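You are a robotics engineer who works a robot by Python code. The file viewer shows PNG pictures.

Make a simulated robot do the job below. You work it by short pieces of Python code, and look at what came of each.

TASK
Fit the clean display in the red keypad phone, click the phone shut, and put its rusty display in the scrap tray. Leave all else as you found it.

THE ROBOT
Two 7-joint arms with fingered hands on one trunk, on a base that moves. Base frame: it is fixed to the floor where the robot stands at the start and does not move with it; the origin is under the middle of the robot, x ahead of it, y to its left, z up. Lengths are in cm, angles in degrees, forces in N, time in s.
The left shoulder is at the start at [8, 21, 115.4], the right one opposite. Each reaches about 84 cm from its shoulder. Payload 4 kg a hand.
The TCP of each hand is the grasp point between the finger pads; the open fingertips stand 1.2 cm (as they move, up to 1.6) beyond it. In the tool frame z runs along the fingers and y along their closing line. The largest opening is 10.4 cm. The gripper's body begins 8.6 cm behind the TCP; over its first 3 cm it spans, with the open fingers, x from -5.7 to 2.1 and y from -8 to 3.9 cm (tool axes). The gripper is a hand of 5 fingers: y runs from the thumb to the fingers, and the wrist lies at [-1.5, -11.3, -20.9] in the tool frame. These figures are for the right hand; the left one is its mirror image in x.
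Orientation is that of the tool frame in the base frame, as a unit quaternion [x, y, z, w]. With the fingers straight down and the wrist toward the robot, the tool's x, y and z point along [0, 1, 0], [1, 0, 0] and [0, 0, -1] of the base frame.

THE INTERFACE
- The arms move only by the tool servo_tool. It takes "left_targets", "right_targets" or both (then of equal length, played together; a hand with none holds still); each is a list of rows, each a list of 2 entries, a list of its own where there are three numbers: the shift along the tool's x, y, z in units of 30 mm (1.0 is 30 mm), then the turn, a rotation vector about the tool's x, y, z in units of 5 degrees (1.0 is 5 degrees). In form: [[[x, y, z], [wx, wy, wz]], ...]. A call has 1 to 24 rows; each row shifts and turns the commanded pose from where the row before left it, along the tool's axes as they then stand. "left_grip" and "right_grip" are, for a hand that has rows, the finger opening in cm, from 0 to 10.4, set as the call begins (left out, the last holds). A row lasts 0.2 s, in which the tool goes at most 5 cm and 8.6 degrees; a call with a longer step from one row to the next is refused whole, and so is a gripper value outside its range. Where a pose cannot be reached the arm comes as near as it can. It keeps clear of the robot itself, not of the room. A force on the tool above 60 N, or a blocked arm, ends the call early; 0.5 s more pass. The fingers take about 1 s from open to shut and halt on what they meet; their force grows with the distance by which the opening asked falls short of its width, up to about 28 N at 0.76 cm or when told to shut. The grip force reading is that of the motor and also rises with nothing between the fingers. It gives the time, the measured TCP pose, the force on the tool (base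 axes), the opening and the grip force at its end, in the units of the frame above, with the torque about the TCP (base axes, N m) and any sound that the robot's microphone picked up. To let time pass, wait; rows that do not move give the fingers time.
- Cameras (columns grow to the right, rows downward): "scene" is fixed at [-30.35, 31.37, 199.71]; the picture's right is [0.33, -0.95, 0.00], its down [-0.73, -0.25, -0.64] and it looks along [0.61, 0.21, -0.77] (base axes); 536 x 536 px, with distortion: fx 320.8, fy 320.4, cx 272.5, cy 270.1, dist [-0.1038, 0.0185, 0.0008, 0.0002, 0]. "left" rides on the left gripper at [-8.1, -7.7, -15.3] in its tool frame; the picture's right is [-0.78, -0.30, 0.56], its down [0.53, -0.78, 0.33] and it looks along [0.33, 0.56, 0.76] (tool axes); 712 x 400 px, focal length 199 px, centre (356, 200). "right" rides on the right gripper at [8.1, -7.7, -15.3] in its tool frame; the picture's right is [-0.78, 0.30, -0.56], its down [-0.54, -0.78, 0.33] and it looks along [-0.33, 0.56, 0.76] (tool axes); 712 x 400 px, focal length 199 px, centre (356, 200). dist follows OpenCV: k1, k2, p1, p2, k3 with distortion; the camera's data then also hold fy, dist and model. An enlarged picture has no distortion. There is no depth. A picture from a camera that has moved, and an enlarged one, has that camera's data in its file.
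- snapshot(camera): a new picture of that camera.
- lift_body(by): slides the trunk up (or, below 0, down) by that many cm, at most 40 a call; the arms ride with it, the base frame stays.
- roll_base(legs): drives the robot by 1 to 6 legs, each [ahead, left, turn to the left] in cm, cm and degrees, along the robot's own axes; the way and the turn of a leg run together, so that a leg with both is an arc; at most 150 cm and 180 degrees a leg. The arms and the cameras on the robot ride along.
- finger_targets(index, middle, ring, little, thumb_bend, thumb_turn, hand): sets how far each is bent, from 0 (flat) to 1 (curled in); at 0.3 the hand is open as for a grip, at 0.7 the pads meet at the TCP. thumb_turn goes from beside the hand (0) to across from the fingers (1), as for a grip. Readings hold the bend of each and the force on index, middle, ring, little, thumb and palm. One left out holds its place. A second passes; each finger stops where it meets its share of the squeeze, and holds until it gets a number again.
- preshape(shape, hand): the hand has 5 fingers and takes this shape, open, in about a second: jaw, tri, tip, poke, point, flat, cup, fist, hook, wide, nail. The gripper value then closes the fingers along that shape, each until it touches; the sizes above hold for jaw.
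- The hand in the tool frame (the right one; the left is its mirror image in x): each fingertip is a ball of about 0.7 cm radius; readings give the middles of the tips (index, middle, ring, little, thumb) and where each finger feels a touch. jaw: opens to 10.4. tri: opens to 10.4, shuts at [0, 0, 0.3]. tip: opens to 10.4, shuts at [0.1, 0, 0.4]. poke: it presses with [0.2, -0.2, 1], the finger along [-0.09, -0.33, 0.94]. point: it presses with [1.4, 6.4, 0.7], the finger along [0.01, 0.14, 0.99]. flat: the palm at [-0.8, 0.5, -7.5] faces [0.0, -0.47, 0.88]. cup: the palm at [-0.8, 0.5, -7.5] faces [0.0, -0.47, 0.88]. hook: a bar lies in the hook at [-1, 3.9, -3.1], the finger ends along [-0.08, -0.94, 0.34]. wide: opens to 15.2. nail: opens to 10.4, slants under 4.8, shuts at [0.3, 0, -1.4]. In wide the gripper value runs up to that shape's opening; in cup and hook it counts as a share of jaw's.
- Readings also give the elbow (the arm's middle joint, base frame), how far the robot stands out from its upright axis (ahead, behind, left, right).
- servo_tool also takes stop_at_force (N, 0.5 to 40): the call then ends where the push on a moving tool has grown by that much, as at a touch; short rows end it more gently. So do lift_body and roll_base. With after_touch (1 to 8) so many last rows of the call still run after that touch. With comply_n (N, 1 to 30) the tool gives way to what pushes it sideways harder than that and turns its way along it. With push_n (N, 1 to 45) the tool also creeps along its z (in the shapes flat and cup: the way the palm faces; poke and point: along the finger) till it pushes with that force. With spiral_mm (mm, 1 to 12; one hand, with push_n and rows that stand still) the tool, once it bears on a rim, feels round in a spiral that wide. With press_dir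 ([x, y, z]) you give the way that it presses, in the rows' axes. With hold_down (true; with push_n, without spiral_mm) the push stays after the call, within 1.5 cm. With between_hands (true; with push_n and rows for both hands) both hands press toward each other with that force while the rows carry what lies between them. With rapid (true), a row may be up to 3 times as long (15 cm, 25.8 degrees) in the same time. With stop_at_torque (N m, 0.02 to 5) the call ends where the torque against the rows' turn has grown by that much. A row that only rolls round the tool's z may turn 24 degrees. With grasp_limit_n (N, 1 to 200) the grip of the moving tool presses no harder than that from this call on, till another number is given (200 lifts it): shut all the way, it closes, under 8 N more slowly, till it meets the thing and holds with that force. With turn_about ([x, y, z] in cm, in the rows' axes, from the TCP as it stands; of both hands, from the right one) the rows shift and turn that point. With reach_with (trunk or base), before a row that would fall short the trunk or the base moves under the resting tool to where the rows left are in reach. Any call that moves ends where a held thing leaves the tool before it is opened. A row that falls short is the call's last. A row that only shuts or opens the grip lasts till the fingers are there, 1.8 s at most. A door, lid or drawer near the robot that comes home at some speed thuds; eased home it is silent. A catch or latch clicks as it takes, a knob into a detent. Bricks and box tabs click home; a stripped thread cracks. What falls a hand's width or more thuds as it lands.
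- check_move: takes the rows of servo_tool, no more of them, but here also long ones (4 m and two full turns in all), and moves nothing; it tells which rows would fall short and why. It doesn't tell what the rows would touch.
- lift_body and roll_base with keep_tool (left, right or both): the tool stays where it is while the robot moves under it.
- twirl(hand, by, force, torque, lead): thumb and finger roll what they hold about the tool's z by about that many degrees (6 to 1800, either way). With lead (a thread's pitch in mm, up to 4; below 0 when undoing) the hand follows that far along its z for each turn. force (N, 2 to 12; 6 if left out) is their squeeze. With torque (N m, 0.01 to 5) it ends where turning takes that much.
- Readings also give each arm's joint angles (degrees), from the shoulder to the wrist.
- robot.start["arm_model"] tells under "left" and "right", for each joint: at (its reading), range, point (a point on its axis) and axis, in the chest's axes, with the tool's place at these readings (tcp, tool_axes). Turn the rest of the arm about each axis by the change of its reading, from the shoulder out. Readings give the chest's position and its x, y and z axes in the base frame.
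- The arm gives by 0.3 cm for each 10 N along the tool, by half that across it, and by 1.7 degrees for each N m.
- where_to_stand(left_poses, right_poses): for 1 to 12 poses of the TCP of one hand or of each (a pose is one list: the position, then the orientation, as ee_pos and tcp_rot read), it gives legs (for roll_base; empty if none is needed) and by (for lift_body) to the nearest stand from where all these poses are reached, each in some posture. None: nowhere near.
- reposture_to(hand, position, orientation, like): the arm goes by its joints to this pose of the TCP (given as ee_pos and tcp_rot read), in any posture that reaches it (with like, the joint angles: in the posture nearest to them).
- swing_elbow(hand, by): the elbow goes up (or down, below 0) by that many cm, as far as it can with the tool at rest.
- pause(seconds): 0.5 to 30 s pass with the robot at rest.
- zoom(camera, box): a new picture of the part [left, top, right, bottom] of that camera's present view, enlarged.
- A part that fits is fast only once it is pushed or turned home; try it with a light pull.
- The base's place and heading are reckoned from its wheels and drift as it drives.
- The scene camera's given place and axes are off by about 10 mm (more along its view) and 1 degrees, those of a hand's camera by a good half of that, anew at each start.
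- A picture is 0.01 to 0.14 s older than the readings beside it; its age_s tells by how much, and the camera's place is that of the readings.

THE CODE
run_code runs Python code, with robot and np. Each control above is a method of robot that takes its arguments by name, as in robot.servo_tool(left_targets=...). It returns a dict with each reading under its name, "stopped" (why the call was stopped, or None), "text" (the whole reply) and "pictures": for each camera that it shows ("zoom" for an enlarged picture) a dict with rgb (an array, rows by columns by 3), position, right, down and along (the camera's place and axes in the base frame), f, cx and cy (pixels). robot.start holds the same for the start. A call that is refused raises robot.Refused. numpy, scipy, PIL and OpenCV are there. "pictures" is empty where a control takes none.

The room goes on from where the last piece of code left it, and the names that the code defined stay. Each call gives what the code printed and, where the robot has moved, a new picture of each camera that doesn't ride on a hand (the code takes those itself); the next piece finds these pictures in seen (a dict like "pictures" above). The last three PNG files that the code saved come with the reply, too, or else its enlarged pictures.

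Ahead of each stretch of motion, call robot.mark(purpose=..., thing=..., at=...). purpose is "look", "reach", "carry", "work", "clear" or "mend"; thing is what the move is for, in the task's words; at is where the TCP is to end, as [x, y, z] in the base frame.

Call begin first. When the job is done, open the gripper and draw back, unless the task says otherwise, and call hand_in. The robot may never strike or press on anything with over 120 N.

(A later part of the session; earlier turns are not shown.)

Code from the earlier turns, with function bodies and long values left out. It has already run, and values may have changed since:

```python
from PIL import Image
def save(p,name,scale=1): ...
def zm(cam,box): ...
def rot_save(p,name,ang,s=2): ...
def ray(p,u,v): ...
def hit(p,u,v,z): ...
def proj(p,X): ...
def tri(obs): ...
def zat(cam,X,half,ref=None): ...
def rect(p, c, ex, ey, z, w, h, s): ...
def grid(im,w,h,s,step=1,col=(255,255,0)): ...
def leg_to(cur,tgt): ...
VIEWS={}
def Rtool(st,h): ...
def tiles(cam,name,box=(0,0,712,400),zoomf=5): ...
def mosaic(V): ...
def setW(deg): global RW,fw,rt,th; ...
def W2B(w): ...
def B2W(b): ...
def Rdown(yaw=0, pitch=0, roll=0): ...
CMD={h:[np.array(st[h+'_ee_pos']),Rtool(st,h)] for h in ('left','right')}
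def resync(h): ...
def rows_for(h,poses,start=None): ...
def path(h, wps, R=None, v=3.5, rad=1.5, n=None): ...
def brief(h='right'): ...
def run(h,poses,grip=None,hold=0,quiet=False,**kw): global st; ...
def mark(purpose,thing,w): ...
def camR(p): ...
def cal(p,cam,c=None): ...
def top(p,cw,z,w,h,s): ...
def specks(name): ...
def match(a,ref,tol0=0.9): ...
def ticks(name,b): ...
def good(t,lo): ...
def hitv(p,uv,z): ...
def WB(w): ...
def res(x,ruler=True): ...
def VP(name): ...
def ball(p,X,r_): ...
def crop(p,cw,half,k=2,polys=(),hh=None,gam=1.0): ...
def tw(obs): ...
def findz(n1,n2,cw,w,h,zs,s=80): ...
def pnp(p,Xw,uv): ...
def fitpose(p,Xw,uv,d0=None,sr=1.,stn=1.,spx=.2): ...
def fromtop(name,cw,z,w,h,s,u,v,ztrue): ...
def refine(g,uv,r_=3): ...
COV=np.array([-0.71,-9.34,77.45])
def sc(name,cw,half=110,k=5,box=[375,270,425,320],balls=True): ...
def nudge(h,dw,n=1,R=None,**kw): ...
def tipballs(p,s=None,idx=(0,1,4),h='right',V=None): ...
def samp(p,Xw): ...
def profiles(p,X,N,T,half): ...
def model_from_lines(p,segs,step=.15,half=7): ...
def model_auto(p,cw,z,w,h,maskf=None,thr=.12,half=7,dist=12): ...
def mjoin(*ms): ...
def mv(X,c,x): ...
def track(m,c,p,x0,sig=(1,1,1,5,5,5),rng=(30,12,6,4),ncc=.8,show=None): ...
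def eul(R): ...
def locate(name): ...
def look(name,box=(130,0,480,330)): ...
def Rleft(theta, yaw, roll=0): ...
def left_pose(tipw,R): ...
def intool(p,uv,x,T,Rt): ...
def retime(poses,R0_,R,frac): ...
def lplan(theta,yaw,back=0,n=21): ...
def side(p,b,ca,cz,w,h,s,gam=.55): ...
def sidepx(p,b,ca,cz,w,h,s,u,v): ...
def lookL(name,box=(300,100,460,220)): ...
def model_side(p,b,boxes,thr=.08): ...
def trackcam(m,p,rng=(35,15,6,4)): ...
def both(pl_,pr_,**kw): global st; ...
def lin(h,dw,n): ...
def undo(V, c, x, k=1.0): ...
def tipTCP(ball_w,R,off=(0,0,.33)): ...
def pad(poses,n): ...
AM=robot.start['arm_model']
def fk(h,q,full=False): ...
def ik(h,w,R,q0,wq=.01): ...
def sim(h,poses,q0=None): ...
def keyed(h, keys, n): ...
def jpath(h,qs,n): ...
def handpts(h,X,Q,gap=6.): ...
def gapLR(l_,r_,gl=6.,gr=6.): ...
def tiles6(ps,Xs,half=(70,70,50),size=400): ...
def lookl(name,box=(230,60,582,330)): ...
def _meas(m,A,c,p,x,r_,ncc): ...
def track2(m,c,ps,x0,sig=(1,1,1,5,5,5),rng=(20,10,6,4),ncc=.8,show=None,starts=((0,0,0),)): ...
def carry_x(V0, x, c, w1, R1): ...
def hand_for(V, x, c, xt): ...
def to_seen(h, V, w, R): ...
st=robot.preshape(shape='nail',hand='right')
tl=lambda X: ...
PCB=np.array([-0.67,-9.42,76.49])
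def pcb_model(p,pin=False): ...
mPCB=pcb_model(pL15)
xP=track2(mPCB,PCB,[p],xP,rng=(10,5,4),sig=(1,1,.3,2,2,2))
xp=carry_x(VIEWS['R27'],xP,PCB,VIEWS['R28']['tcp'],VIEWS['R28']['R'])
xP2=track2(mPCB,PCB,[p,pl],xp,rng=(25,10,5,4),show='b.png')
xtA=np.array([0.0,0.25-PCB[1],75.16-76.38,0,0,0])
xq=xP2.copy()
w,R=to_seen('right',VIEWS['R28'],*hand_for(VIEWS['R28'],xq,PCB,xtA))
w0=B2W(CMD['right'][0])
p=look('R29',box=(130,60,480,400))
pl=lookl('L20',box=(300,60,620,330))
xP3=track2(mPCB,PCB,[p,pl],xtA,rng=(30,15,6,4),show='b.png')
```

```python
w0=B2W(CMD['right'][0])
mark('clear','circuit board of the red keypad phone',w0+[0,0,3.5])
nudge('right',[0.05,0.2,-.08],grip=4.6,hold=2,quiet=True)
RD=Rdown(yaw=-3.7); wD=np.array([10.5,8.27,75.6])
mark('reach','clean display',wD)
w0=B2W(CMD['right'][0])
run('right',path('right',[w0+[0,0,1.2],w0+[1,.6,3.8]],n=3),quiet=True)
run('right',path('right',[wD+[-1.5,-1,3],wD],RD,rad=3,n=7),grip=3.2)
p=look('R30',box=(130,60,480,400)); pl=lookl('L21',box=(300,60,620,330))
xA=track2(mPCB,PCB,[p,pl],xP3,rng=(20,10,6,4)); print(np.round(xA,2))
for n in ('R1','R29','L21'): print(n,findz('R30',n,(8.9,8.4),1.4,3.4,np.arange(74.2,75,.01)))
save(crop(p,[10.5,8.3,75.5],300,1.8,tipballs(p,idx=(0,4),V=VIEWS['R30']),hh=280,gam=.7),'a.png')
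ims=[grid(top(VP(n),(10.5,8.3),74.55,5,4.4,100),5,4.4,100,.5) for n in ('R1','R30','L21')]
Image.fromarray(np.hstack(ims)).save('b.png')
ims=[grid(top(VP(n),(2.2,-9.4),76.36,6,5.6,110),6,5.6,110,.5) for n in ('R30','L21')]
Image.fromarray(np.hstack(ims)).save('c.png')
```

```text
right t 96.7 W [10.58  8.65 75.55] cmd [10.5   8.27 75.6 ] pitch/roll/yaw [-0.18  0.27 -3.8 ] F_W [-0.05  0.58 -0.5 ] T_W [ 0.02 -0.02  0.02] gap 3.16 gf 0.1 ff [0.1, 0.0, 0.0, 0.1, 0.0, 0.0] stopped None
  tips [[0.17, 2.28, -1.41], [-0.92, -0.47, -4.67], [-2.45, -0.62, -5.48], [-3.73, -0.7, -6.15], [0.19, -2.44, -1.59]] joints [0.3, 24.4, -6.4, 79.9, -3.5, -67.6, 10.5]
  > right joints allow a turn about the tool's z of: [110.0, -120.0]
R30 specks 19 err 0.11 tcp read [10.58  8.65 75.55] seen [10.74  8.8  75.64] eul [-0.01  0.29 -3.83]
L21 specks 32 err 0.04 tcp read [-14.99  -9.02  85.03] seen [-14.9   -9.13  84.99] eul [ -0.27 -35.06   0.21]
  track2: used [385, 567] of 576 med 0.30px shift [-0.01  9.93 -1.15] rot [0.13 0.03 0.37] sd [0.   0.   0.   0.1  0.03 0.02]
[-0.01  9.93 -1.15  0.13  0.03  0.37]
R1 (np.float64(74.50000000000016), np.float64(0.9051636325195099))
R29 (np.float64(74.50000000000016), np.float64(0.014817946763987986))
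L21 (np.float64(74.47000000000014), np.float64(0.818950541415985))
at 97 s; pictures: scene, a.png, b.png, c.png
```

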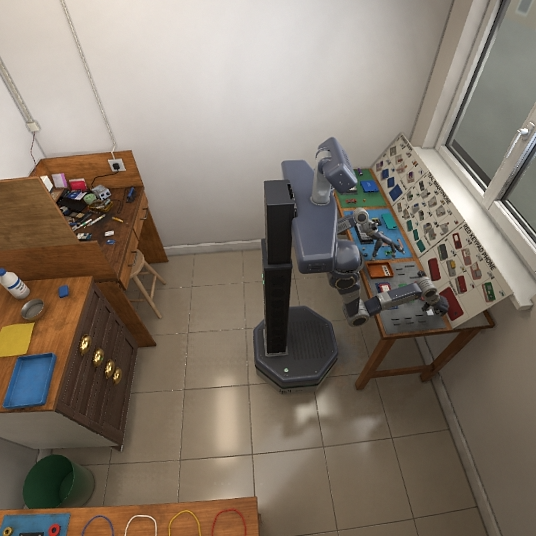

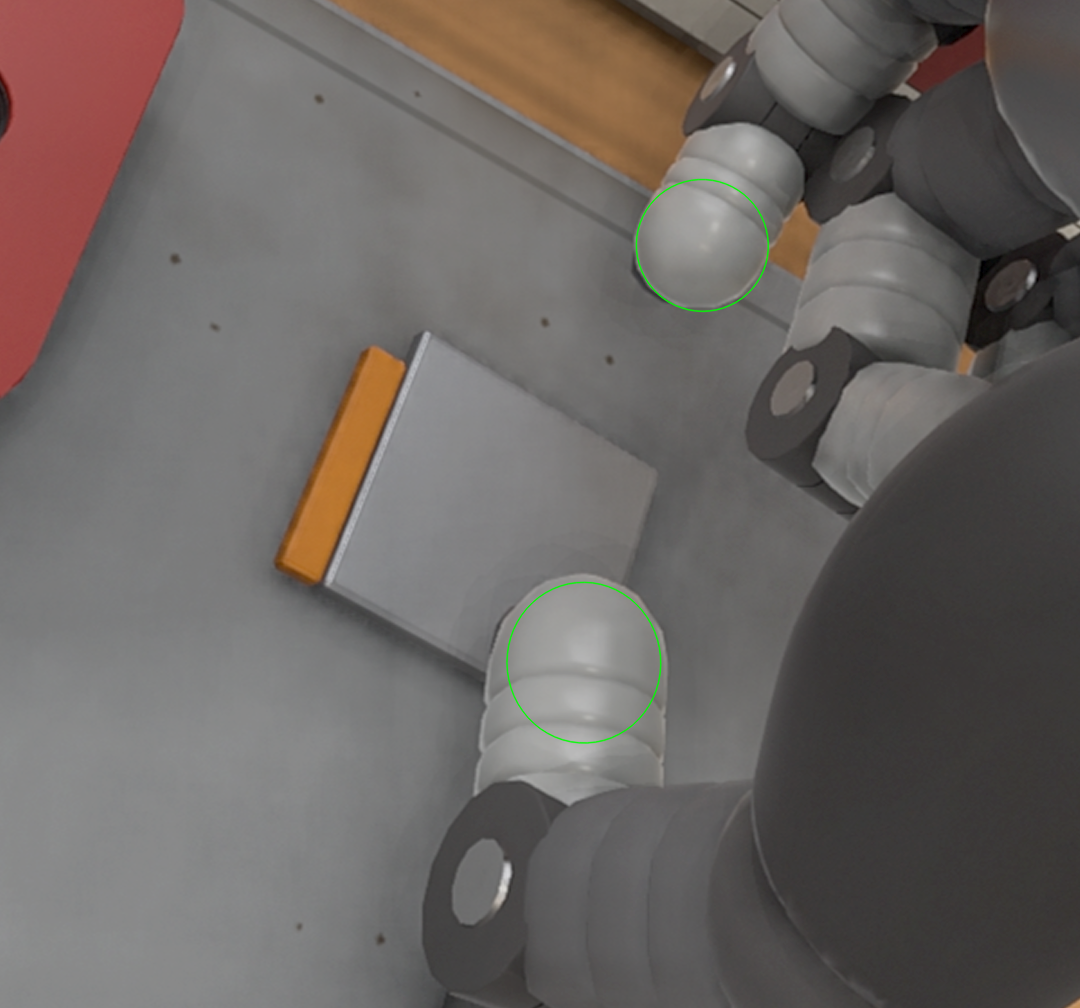

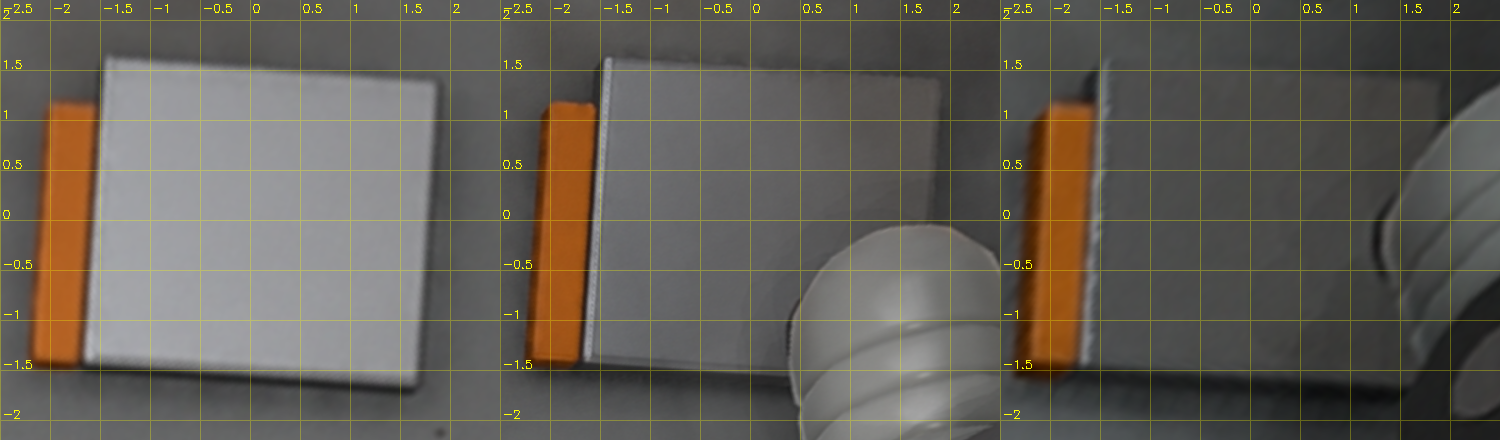

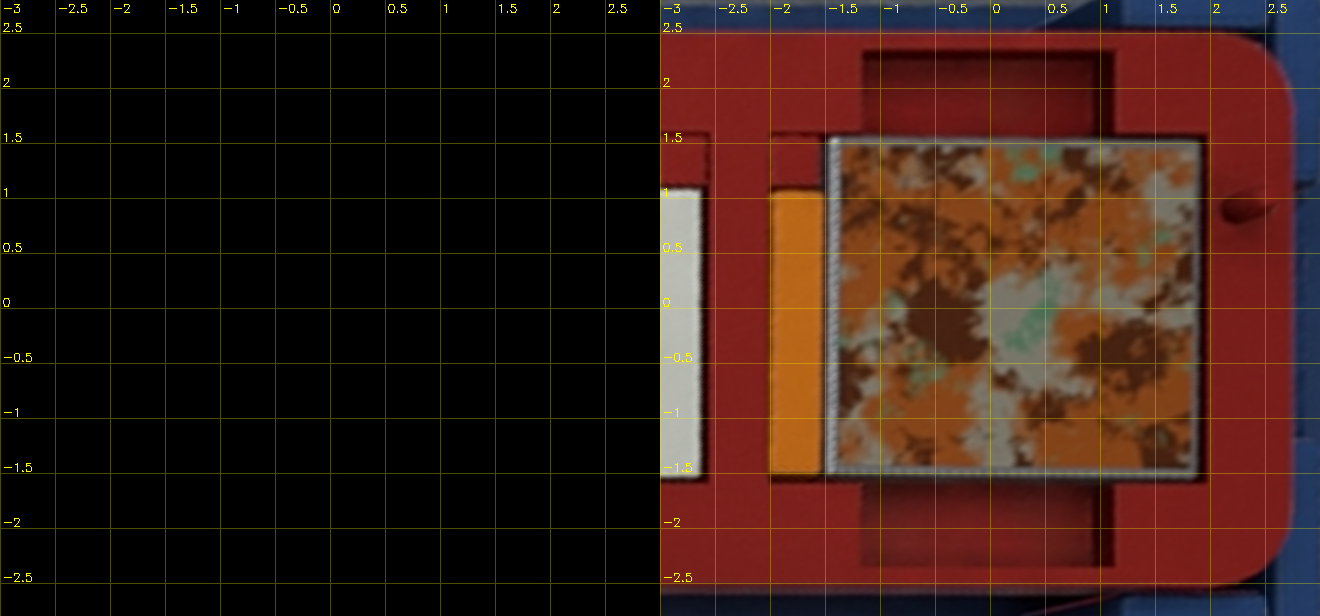

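```python
brief('right');brief('left')
print(st['right_fingertips'])
```

```text
right t 96.7 W [10.58  8.65 75.55] cmd [10.5   8.27 75.6 ] pitch/roll/yaw [-0.18  0.27 -3.8 ] F_W [-0.05  0.58 -0.5 ] T_W [ 0.02 -0.02  0.02] gap 3.16 gf 0.1 ff [0.1, 0.0, 0.0, 0.1, 0.0, 0.0] stopped None
  tips [[0.17, 2.28, -1.41], [-0.92, -0.47, -4.67], [-2.45, -0.62, -5.48], [-3.73, -0.7, -6.15], [0.19, -2.44, -1.59]] joints [0.3, 24.4, -6.4, 79.9, -3.5, -67.6, 10.5]
  > right joints allow a turn about the tool's z of: [110.0, -120.0]
left t 96.7 W [-14.99  -9.02  85.03] cmd [-15.  -9.  85.] pitch/roll/yaw [ -0.18 -35.09   0.18] F_W [-0.62 -0.37 -0.5 ] T_W [-0.04 -0.01  0.01] gap 8.06 gf 0.0 ff [0.0, 0.0, 0.0, 0.0, 0.0, 0.0] stopped None
  tips [[-0.64, 4.26, 0.43], [1.15, 10.67, -1.96], [3.29, 9.83, -2.49], [5.28, 7.57, -3.64], [1.19, -5.11, 0.32]] joints [41.6, -5.7, -37.8, 121.9, 27.7, -79.0, 11.4]
  > right joints allow a turn about the tool's z of: [110.0, -120.0]
[[0.17, 2.28, -1.41], [-0.92, -0.47, -4.67], [-2.45, -0.62, -5.48], [-3.73, -0.7, -6.15], [0.19, -2.44, -1.59]]
at 97 s; pictures: none, as the robot has not moved
```

```python
p=look('R31',box=(130,60,480,400)); V=VIEWS['R31']
print(V['tcp'],eul(V['R']))
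save(crop(p,(10.5,8.3,74.6),260,2,tipballs(p,V=V,idx=(0,4)),gam=.7),'a.png')
im=top(p,(10.5,8.3),74.53,7,7,120); Image.fromarray(grid(im,7,7,120)).save('b.png') if isinstance(grid(im.copy(),7,7,120),np.ndarray) else grid(im,7,7,120).save('b.png')
im=top(VP('L21'),(2.4,-9.4),76.38,7,7,120); Image.fromarray(grid(im,7,7,120)).save('c.png') if isinstance(grid(im.copy(),7,7,120),np.ndarray) else grid(im,7,7,120).save('c.png')
```

```text
R31 specks 19 err 0.10 tcp read [10.58  8.65 75.55] seen [10.74  8.8  75.64] eul [-0.01  0.29 -3.83]
[10.74  8.8  75.64] [-0.01  0.29 -3.83]
at 97 s; pictures: a.png, b.png, c.png
```

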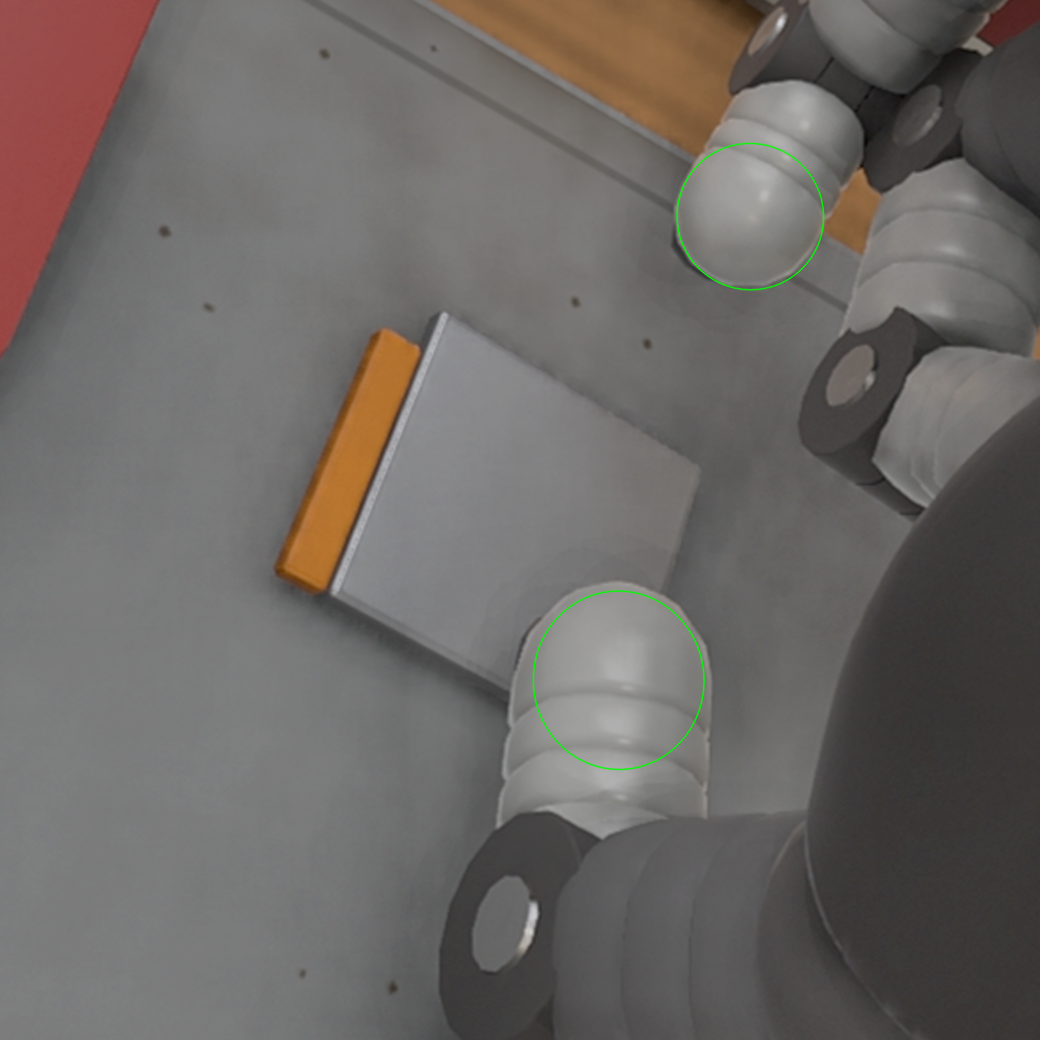

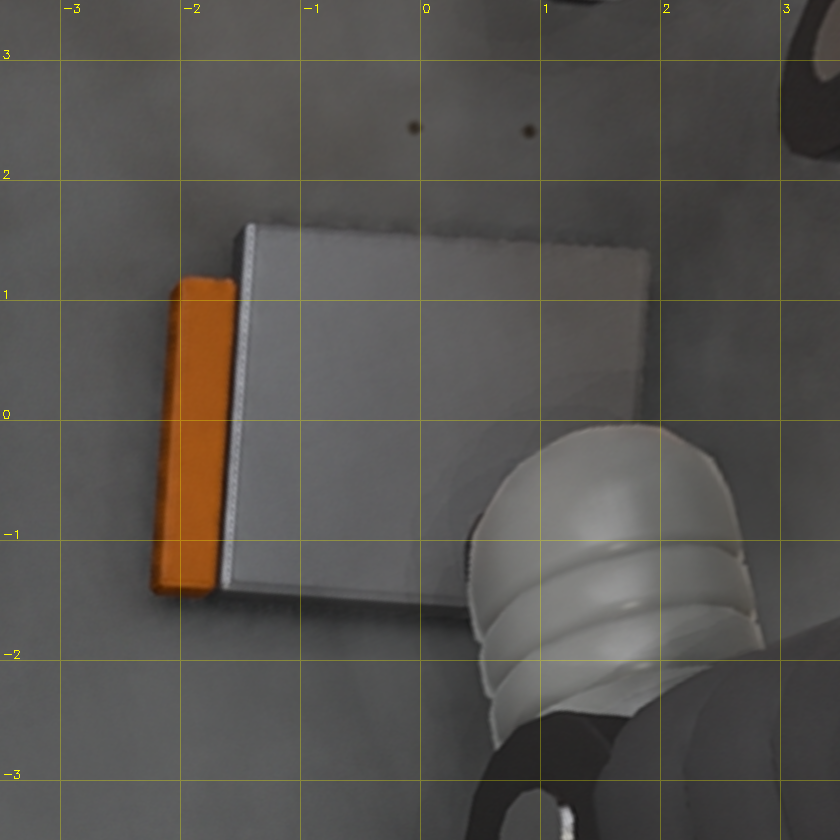

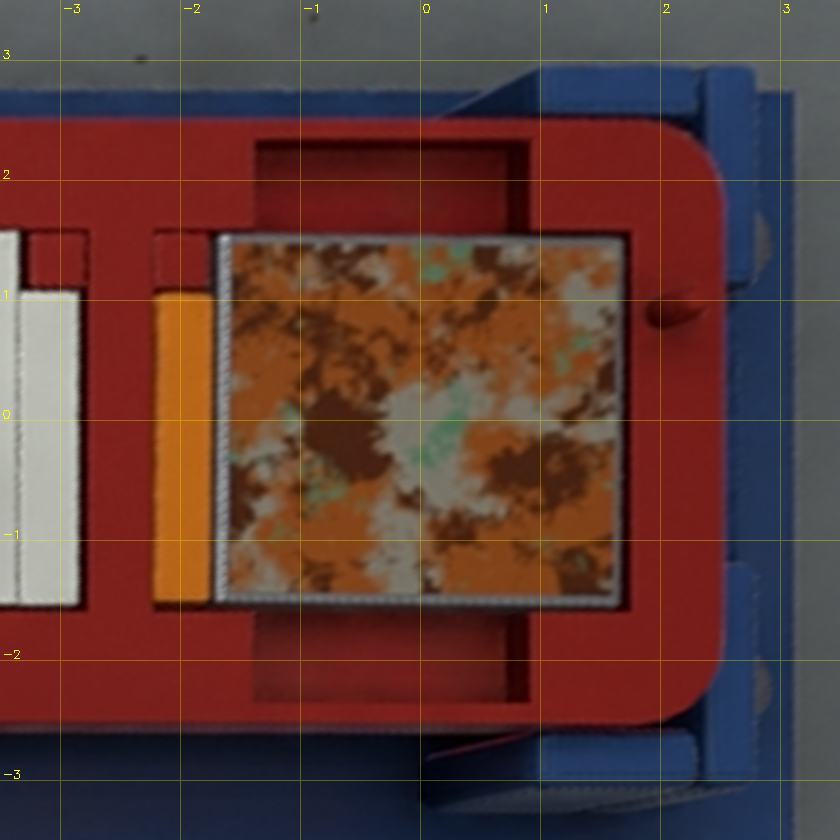

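```python
V=VIEWS['R31']
mark('reach','clean display',(10.42,8.39,73.6))
w,R=to_seen('right',V,(10.42,8.39,74.05),Rdown(-3.8))
run('right',path('right',[w],R,n=4),hold=1)
p=look('R32',box=(130,60,480,400)); V=VIEWS['R32']
save(crop(p,(10.5,8.3,74.6),280,1.8,tipballs(p,V=V,idx=(0,4)),gam=.7),'a.png')
for i in (0,4): print(B2W(W2B(V['tcp'])+V['R']@np.array(st['right_fingertips'][i])))
```

```text
right t 97.8 W [10.35  8.04 73.99] cmd [10.18  7.86 74.01] pitch/roll/yaw [-0.27 -0.18 -3.91] F_W [ 0.32 -0.26  0.1 ] T_W [ 0.03 -0.01 -0.01] gap 3.16 gf 0.0 ff [0.1, 0.0, 0.1, 0.0, 0.0, 0.1] stopped None
  tips [[0.17, 2.28, -1.41], [-0.92, -0.47, -4.67], [-2.45, -0.62, -5.48], [-3.73, -0.7, -6.15], [0.19, -2.44, -1.59]] joints [-0.2, 22.7, -6.7, 79.0, -4.5, -65.3, 11.4]
  > right joints allow a turn about the tool's z of: [110.0, -110.0]
R32 specks 15 err 0.17 tcp read [10.35  8.04 73.99] seen [10.45  8.25 73.98] eul [-0.09 -0.24 -3.84]
[10.43 10.54 75.38]
[10.09  5.83 75.57]
at 98 s; pictures: scene, a.png
```

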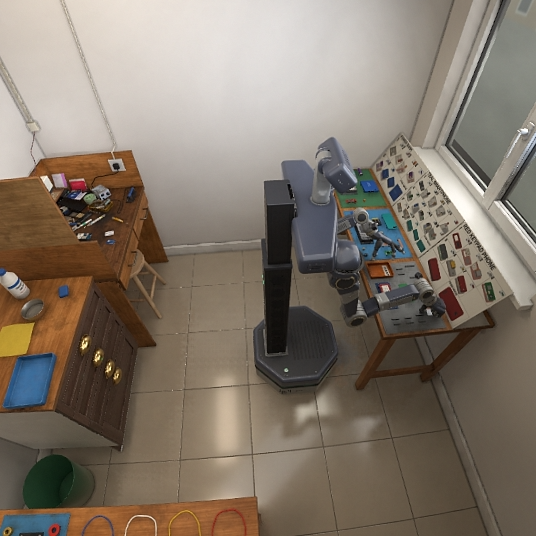

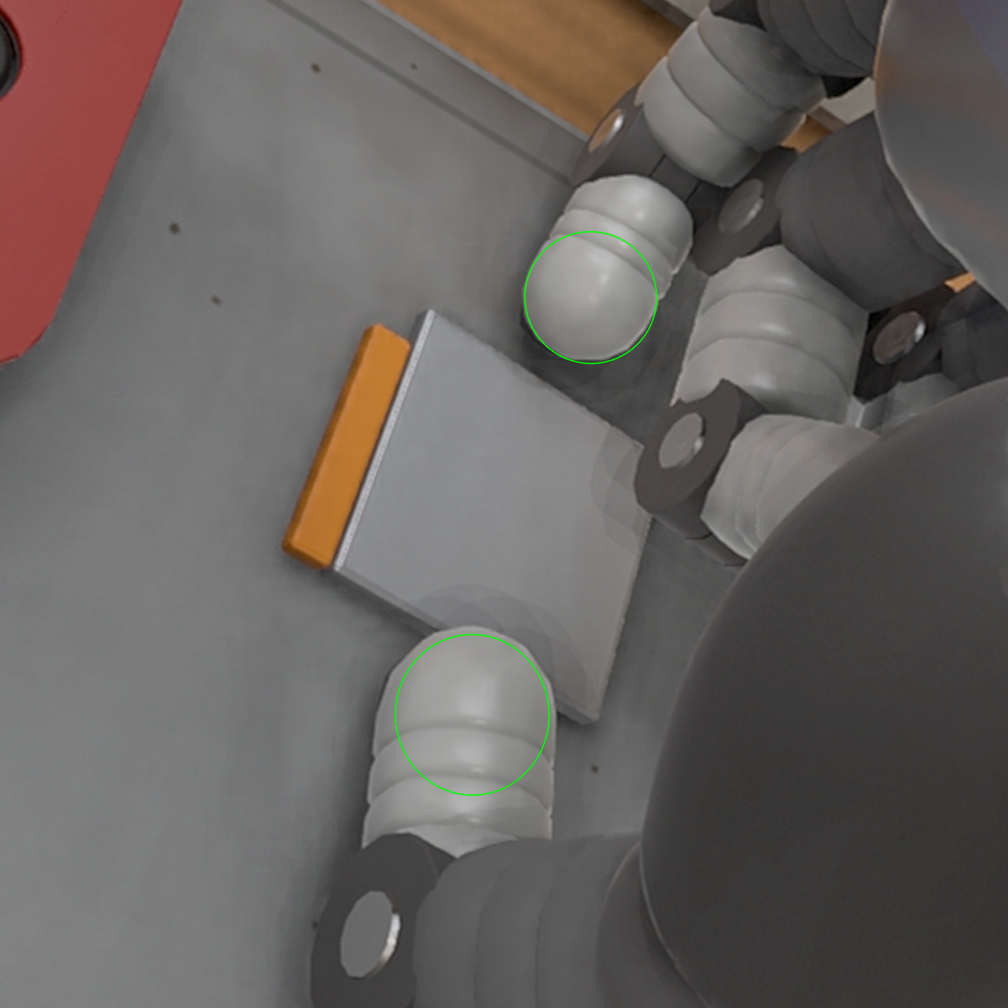

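```python
mark('reach','clean display',(10.45,8.39,73.6))
nudge('right',(0,0.15,-0.15),1,quiet=True)
nudge('right',(0,0,-0.45),3,stop_at_force=2.0)
p=look('R33',box=(130,60,480,400)); V=VIEWS['R33']
save(crop(p,(10.5,8.3,74.6),280,1.8,tipballs(p,V=V,idx=(0,4)),gam=.7),'a.png')
for i in (0,4): print(B2W(W2B(V['tcp'])+V['R']@np.array(st['right_fingertips'][i])))
```

```text
right t 99.5 W [10.32  8.18 73.75] cmd [10.32  8.18 73.75] pitch/roll/yaw [-0.27 -0.18 -3.91] F_W [ 0.31 -0.04  0.9 ] T_W [ 0.04  0.01 -0.02] gap 3.2 gf 0.2 ff [0.7, 0.0, 0.0, 0.1, 0.1, 0.0] stopped stopped in row 3 (right hand): the force on the tool changed by as much as was asked; the commanded pose now lies on the row's line, as far along as the tool got
  tips [[0.17, 2.28, -1.41], [-0.92, -0.47, -4.67], [-2.45, -0.62, -5.48], [-3.73, -0.7, -6.15], [0.19, -2.44, -1.59]] joints [-0.2, 22.7, -6.7, 78.4, -4.6, -64.6, 11.5]
  > right_touch: [[0.59, 1.94, -0.57], -, -, -, -]
  > right joints allow a turn about the tool's z of: [110.0, -110.0]
  > stopped in row 3 (right hand): the force on the tool changed by as much as was asked; the commanded pose now lies on the row's line, as far along as the tool got
R33 specks 15 err 0.08 tcp read [10.32  8.18 73.75] seen [10.44  8.35 73.67] eul [-0.04 -0.19 -3.87]
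[10.42 10.64 75.08]
[10.09  5.93 75.26]
at 100 s; pictures: scene, a.png
```

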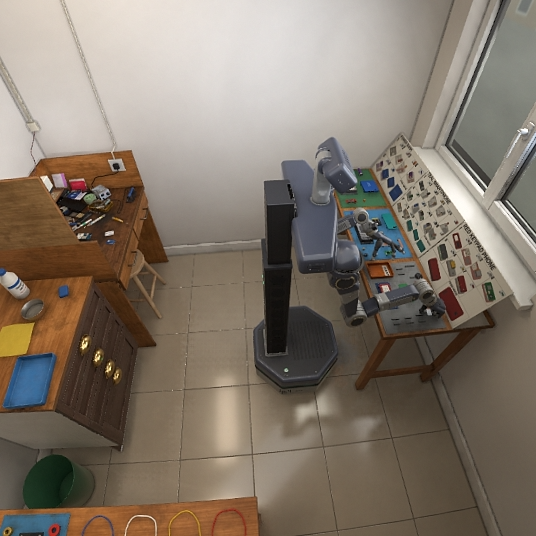

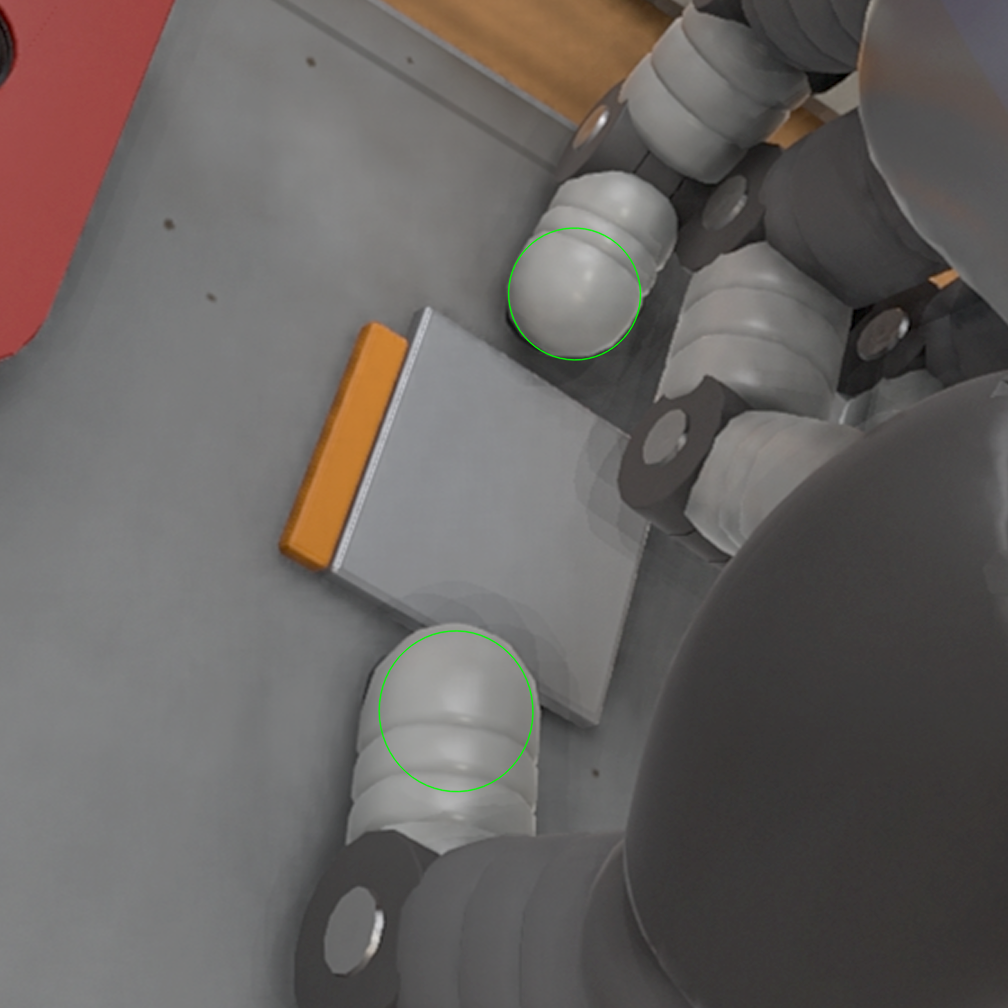

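```python
mark('work','clean display',(10.44,8.35,73.6))
run('right',[],hold=3,push_n=3)
run('right',[],hold=1,grip=0,push_n=3,grasp_limit_n=5)
p=look('R34',box=(130,60,480,400)); V=VIEWS['R34']
save(crop(p,(10.5,8.3,74.6),280,1.8,tipballs(p,V=V,idx=(0,4)),gam=.7),'a.png')
for i in (0,4): print(B2W(W2B(V['tcp'])+V['R']@np.array(st['right_fingertips'][i])))
```

```text
right t 100.5 W [10.33  8.2  73.7 ] cmd [10.33  8.2  73.7 ] pitch/roll/yaw [ 0.09 -0.13 -3.91] F_W [ 1.12 -0.21  3.7 ] T_W [ 0.04  0.04 -0.02] gap 3.18 gf 0.0 ff [2.6, 0.0, 0.0, 0.1, 0.8, 0.0] stopped None
  tips [[0.17, 2.28, -1.41], [-0.92, -0.47, -4.67], [-2.45, -0.62, -5.48], [-3.73, -0.7, -6.15], [0.19, -2.44, -1.59]] joints [-0.2, 22.6, -6.7, 78.3, -4.6, -64.3, 11.6]
  > right_mean force: [-0.37, -0.41, 2.46]
  > right_touch: [[0.64, 1.95, -0.59], -, -, -, [0.18, -2.46, -0.76]]
  > right joints allow a turn about the tool's z of: [110.0, -110.0]
right t 101.2 W [10.24  8.31 73.58] cmd [10.24  8.31 73.58] pitch/roll/yaw [ 0.09 -0.13 -3.91] F_W [0.39 0.59 3.8 ] T_W [-0.    0.01 -0.05] gap 2.84 gf 5.0 ff [3.9, 0.0, 0.0, 0.0, 1.3, 0.0] stopped None
  tips [[0.12, 2.04, -1.38], [-0.93, -0.4, -4.77], [-2.44, -0.72, -5.65], [-3.73, -0.7, -6.15], [0.22, -2.2, -1.54]] joints [-0.2, 22.7, -6.7, 78.3, -4.6, -64.2, 11.6]
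  > right_touch: [[0.4, 1.57, -0.81], -, -, -, [0.0, -1.65, -0.73]]
  > right joints allow a turn about the tool's z of: [110.0, -110.0]
R34 specks 11 err 0.11 tcp read [10.24  8.31 73.58] seen [10.44  8.42 73.61] eul [ 0.13 -0.16 -3.89]
[10.45 10.46 74.99]
[10.07  6.24 75.14]
at 101 s; pictures: scene, a.png
```

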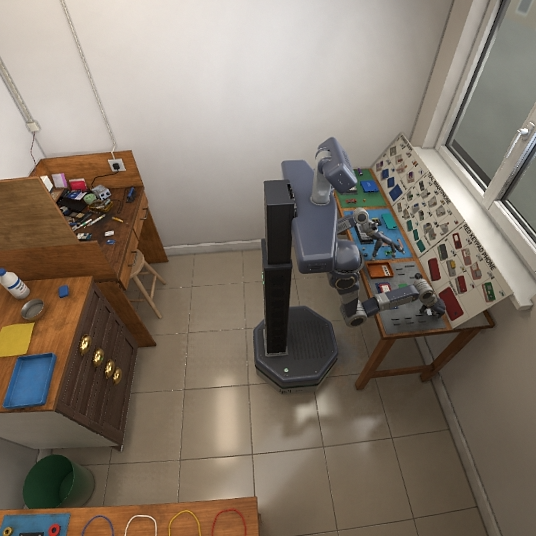

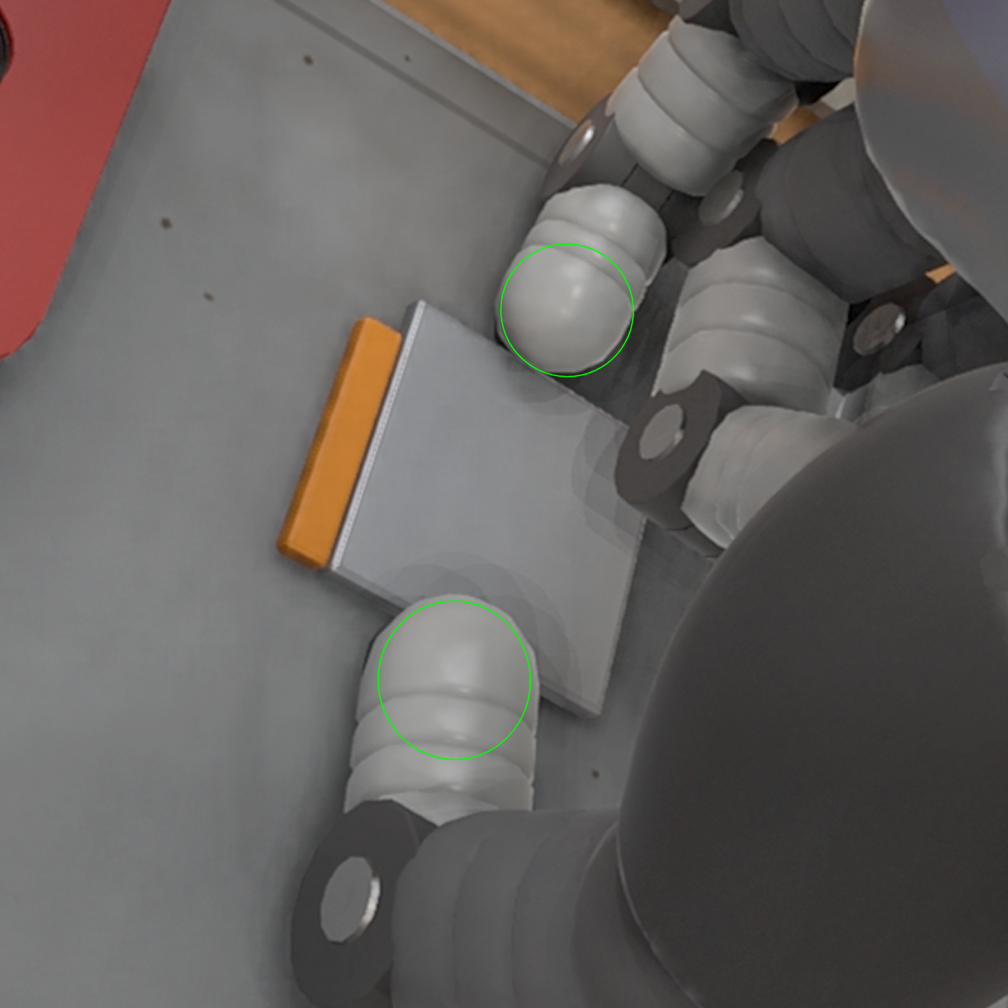

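```python
mark('carry','clean display',(10.44,8.42,76.0))
nudge('right',(0,0,2.4),3)
p=look('R35',box=(130,60,480,400)); V=VIEWS['R35']
save(crop(p,V['tcp']+[0,0,1],280,1.8,tipballs(p,V=V,idx=(0,4)),gam=.7),'a.png')
pl=lookl('L22',box=(300,60,620,330))
save(crop(pl,V['tcp']+[0,0,1],200,2.4,tipballs(pl,V=V,idx=(0,4)),gam=.7),'b.png')
```

```text
right t 102.3 W [10.36  8.18 75.94] cmd [10.24  8.31 75.98] pitch/roll/yaw [-0.02 -0.11 -3.91] F_W [ 0.35  0.72 -0.2 ] T_W [-0.    0.01 -0.02] gap 2.64 gf 5.3 ff [3.9, 0.0, 0.1, 0.1, 4.0, 0.0] stopped None
  tips [[0.12, 2.04, -1.38], [-0.92, -0.3, -5.73], [-2.52, -0.49, -6.4], [-3.53, -0.68, -6.81], [0.22, -2.2, -1.54]] joints [-0.3, 23.9, -6.6, 81.3, -4.3, -68.5, 11.2]
  > right_touch: [[-0.3, 1.52, -0.88], -, -, -, [-0.12, -1.61, -0.8]]
  > right joints allow a turn about the tool's z of: [120.0, -120.0]
R35 specks 16 err 0.10 tcp read [10.36  8.18 75.94] seen [10.43  8.38 75.89] eul [ 0.03 -0.17 -3.91]
L22 specks 29 err 0.05 tcp read [-15.    -9.01  85.03] seen [-14.91  -9.12  84.99] eul [ -0.28 -35.06   0.21]
at 102 s; pictures: scene, a.png, b.png
```

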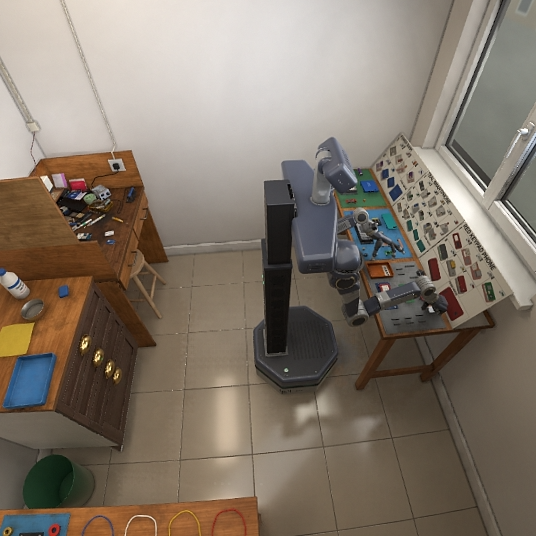

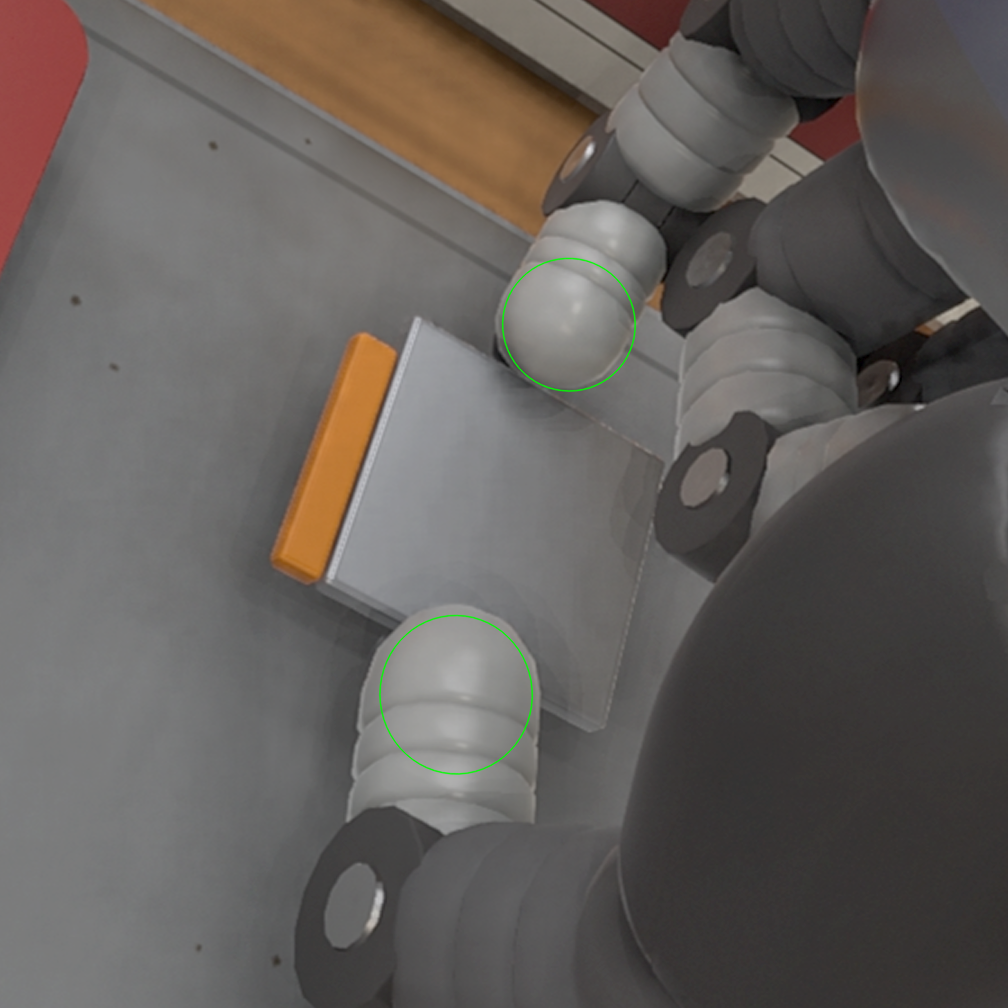

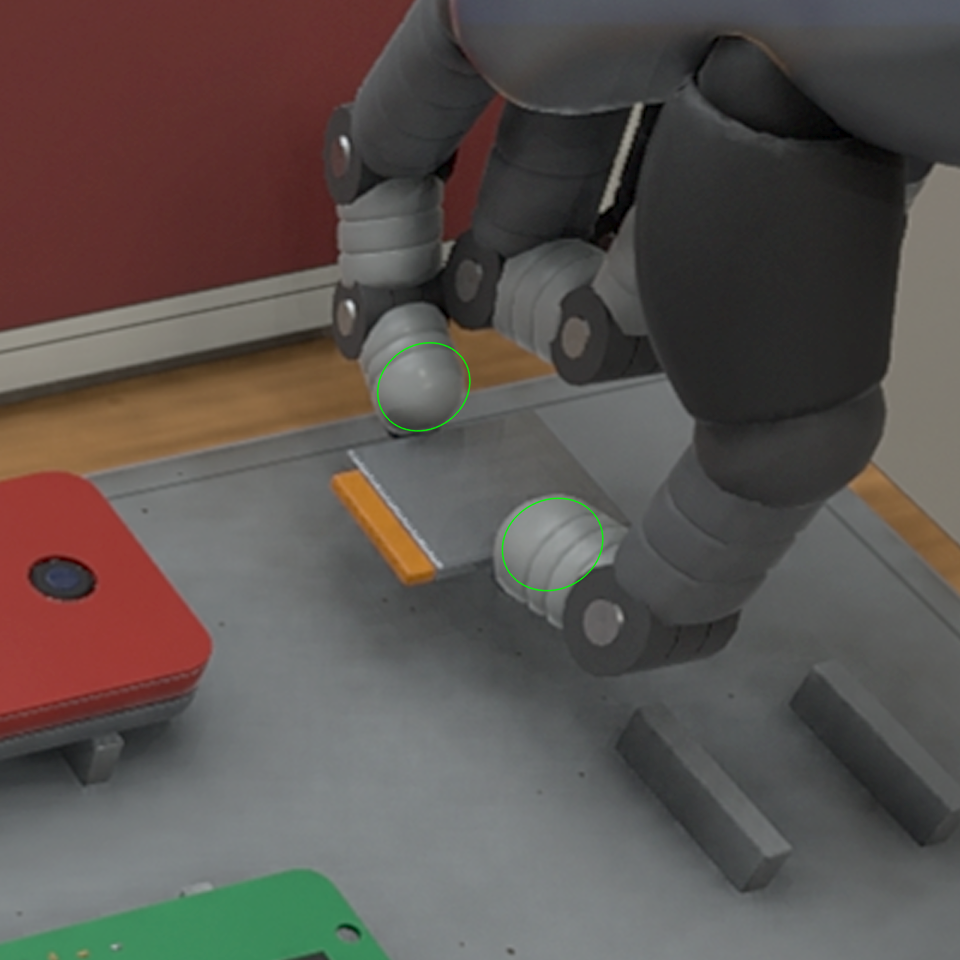

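```python
def campx(h,w,R,X):
    s=1 if h=='right' else -1
    pos=np.array([8.1*s,-7.7,-15.3]); r_=np.array([-.78,.30*s,-.56*s]); d_=np.array([-.54*s,-.78,.33]); al=np.array([-.33*s,.56,.76])
    v=R.T@(W2B(X)-W2B(w))-pos
    return np.array([356+199*v@r_/(v@al),200+199*v@d_/(v@al),np.linalg.norm(v)]),B2W(W2B(w)+R@pos)
Lp=((2.2,-9.35,75.6),Rdown())
for w,r in [((19,2,82),0),((19,-2,82),15),((19,-5,81),25),((18,-7,80),30),((20,-8,80),30),((17,-4,80),25),((16,-8,80),35)]:
    R=Rdown(0,0,r)
    try: g=gapLR(Lp,(w,R))
    except Exception as e: g=e
    print(w,r,g,campx('right',w,R,(2.3,-9.4,76.4)))
print(ik('left',(2.2,-9.35,75.6),Rdown(),st['left_joint angles']))
```

```text
(19, 2, 82) 0 (np.float64(8.8), 8, 8) (array([  1.99, 293.19,  22.9 ]), array([10.9, -5.7, 97.3]))
(19, -2, 82) 15 (np.float64(2.8), 8, 8) (array([133.13, 252.29,  25.88]), array([15.14, -9.7 , 98.88]))
(19, -5, 81) 25 (np.float64(-1.5), 8, 8) (array([181.4 , 233.58,  27.21]), array([ 18.12, -12.7 ,  98.29]))
(18, -7, 80) 30 (np.float64(-3.7), 8, 8) (array([209.32, 223.26,  27.05]), array([ 18.64, -14.7 ,  97.3 ]))
(20, -8, 80) 30 (np.float64(-1.8), 8, 8) (array([199.93, 210.21,  28.51]), array([ 20.64, -15.7 ,  97.3 ]))
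(17, -4, 80) 25 (np.float64(-3.8), 8, 8) (array([186.75, 246.16,  25.16]), array([ 16.12, -11.7 ,  97.29]))
(16, -8, 80) 35 (np.float64(-4.5), 8, 8) (array([238.83, 227.06,  26.88]), array([ 18.14, -15.7 ,  97.18]))
(array([  76.24,  -38.38, -101.7 ,   88.36,  -53.76,  -62.39,   27.29]), np.float64(0.000594518280436047))
at 102 s; pictures: none, as the robot has not moved
```

```python
for Ly in (0,-15):
  Lp=(W2B((2.2,-9.35,75.6)),Rdown(Ly))
  for w,r in [((19,2,82),0),((19,-2,82),15),((19,-5,81),25),((18,-7,80),30),((20,-8,80),30),((17,-4,80),25),((16,-8,80),35)]:
    R=Rdown(0,0,r)
    print(Ly,w,r,gapLR(Lp,(W2B(w),R)))
pl_=path('left',[(-3,-9.3,81),(2.2,-9.35,77)],Rdown(),n=9)
print(robot.check_move(left_targets=rows_for('left',pl_))['text'])
pr_=path('right',[(13,5,79),(19,-5,81)],Rdown(0,0,25),n=9)
print(robot.check_move(right_targets=rows_for('right',pr_))['text'])
print(st['left_elbow'],B2W(st['left_elbow']),B2W(st['right_elbow']),st['chest position'],B2W(st['chest position']))
print(np.array(AM['left']['range']))
```

```text
0 (19, 2, 82) 0 (np.float64(7.9), 9, 9)
0 (19, -2, 82) 15 (np.float64(6.5), 9, 9)
0 (19, -5, 81) 25 (np.float64(6.0), 9, 9)
0 (18, -7, 80) 30 (np.float64(5.0), 9, 9)
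0 (20, -8, 80) 30 (np.float64(6.4), 9, 9)
0 (17, -4, 80) 25 (np.float64(4.7), 9, 9)
0 (16, -8, 80) 35 (np.float64(4.4), 9, 9)
-15 (19, 2, 82) 0 (np.float64(9.6), 8, 9)
-15 (19, -2, 82) 15 (np.float64(8.9), 9, 9)
-15 (19, -5, 81) 25 (np.float64(8.7), 9, 9)
-15 (18, -7, 80) 30 (np.float64(7.8), 9, 9)
-15 (20, -8, 80) 30 (np.float64(9.2), 9, 9)
-15 (17, -4, 80) 25 (np.float64(7.5), 9, 9)
-15 (16, -8, 80) 35 (np.float64(7.1), 9, 9)
every row is in reach
left fingertips at the last pose, as now bent (base frame): [[69.3, 5.4, 76.5], [73.6, 0.4, 78.9], [75.2, 2.1, 79.3], [76.1, 4.9, 80.5], [66.8, 14.6, 76.7]]
every row is in reach
right fingertips at the last pose, as now bent (base frame): [[55.0, -3.7, 82.2], [51.4, -2.7, 85.6], [49.8, -3.3, 85.5], [48.7, -3.7, 85.6], [53.2, 0.1, 82.3]]
[76.6, 54.59, 85.85] [-25.15 -46.26  85.85] [ 14.7  -31.68  87.08] [58.42, 49.73, 115.59] [ -6.66 -49.76 115.59]
[[-107.  107.]
 [ -66.  124.]
 [-147.  147.]
 [   2.  147.]
 [-164.  164.]
 [-115.  115.]
 [-172.  172.]]
at 102 s; pictures: scene
```

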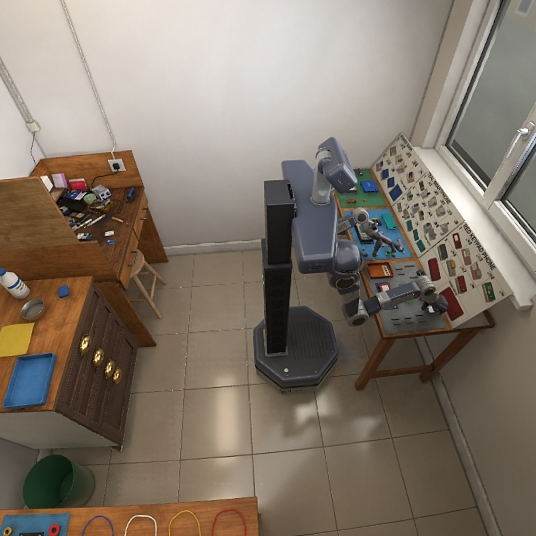

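```python
mark('reach','rusty display',(2.3,-9.33,76.8))
st=robot.preshape(shape='nail',hand='left'); brief('left')
pl_=path('left',[(-2,-9.3,81),(2.25,-9.25,76.8)],Rdown(),n=11)
pr_=pad(path('right',[(12.5,6.5,79.5),(19,-5,81)],Rdown(0,0,25),n=9),11)
print(min(gapLR(l,r)[0] for l,r in zip(pl_,pr_)))
both(pl_,pr_,left_grip=3.0)
pl=lookl('L23',box=(230,60,582,400)); VL=VIEWS['L23']
save(crop(pl,(2.3,-9.4,76.8),280,1.8,tipballs(pl,V=VL,idx=(0,4),h='left'),gam=.7),'a.png')
p=look('R36',box=(100,60,480,400)); V=VIEWS['R36']
save(crop(p,(2.3,-9.4,76.8),220,2.3,tipballs(p,V=VL,idx=(0,4),h='left'),gam=.7),'b.png')
```

```text
left t 103.2 W [-14.99  -9.02  85.04] cmd [-15.  -9.  85.] pitch/roll/yaw [ -0.27 -34.92   0.19] F_W [ 0.18  0.14 -0.3 ] T_W [0. 0. 0.] gap 10.37 gf 0.1 ff [0.0, 0.1, 0.0, 0.0, 0.0, 0.0] stopped None
  tips [[-0.03, 5.79, 0.19], [0.89, -0.33, -4.22], [2.53, -0.66, -5.32], [3.64, -0.76, -5.68], [0.05, -5.91, 0.24]] joints [41.6, -5.7, -37.8, 121.9, 27.7, -79.0, 11.4]
5.2
left t 106.3 W [ 2.51 -9.36 76.78] cmd [ 2.25 -9.25 76.8 ] pitch/roll/yaw [-0.27 -0.17 -0.05] F_W [-0.18  0.09 -0.3 ] T_W [-0.03 -0.01  0.01] gap 3.03 gf 0.1 ff [0.1, 0.0, 0.0, 0.1, 0.0, 0.0] stopped None
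  tips [[-0.31, 2.14, -1.37], [0.9, -0.37, -4.68], [2.5, -0.67, -5.54], [3.57, -0.81, -6.23], [-0.23, -2.25, -1.45]] joints [-9.5, 29.7, -61.2, 90.1, -8.6, -91.6, 69.1]
  > left joints allow a turn about the tool's z of: [230.0, -50.0]
  > right joints allow a turn about the tool's z of: [80.0, -180.0]
right t 106.3 W [19.26 -5.31 81.06] cmd [19. -5. 81.] pitch/roll/yaw [ 0.39 24.94  0.67] F_W [ 0.31  0.18 -0.7 ] T_W [ 0.   -0.02  0.01] gap 2.64 gf 4.9 ff [3.9, 0.1, 0.0, 0.1, 3.9, 0.0] stopped None
  tips [[0.12, 2.04, -1.38], [-0.99, -0.29, -5.72], [-2.46, -0.58, -6.42], [-3.53, -0.68, -6.81], [0.17, -2.1, -1.54]] joints [21.2, 9.1, 10.5, 104.8, 35.9, -89.4, -16.4]
  > right_touch: [[-0.16, 1.46, -0.73], -, -, -, [-0.1, -1.63, -0.78]]
  > left joints allow a turn about the tool's z of: [230.0, -50.0]
  > right joints allow a turn about the tool's z of: [80.0, -180.0]
L23 specks 23 err 0.04 tcp read [ 2.51 -9.36 76.78] seen [ 2.63 -9.42 76.72] eul [-0.18 -0.17 -0.07]
R36 specks 32 err 0.05 tcp read [19.26 -5.31 81.06] seen [19.4  -5.17 81.1 ] eul [ 0.32 24.93  0.4 ]
at 106 s; pictures: scene, a.png, b.png
```

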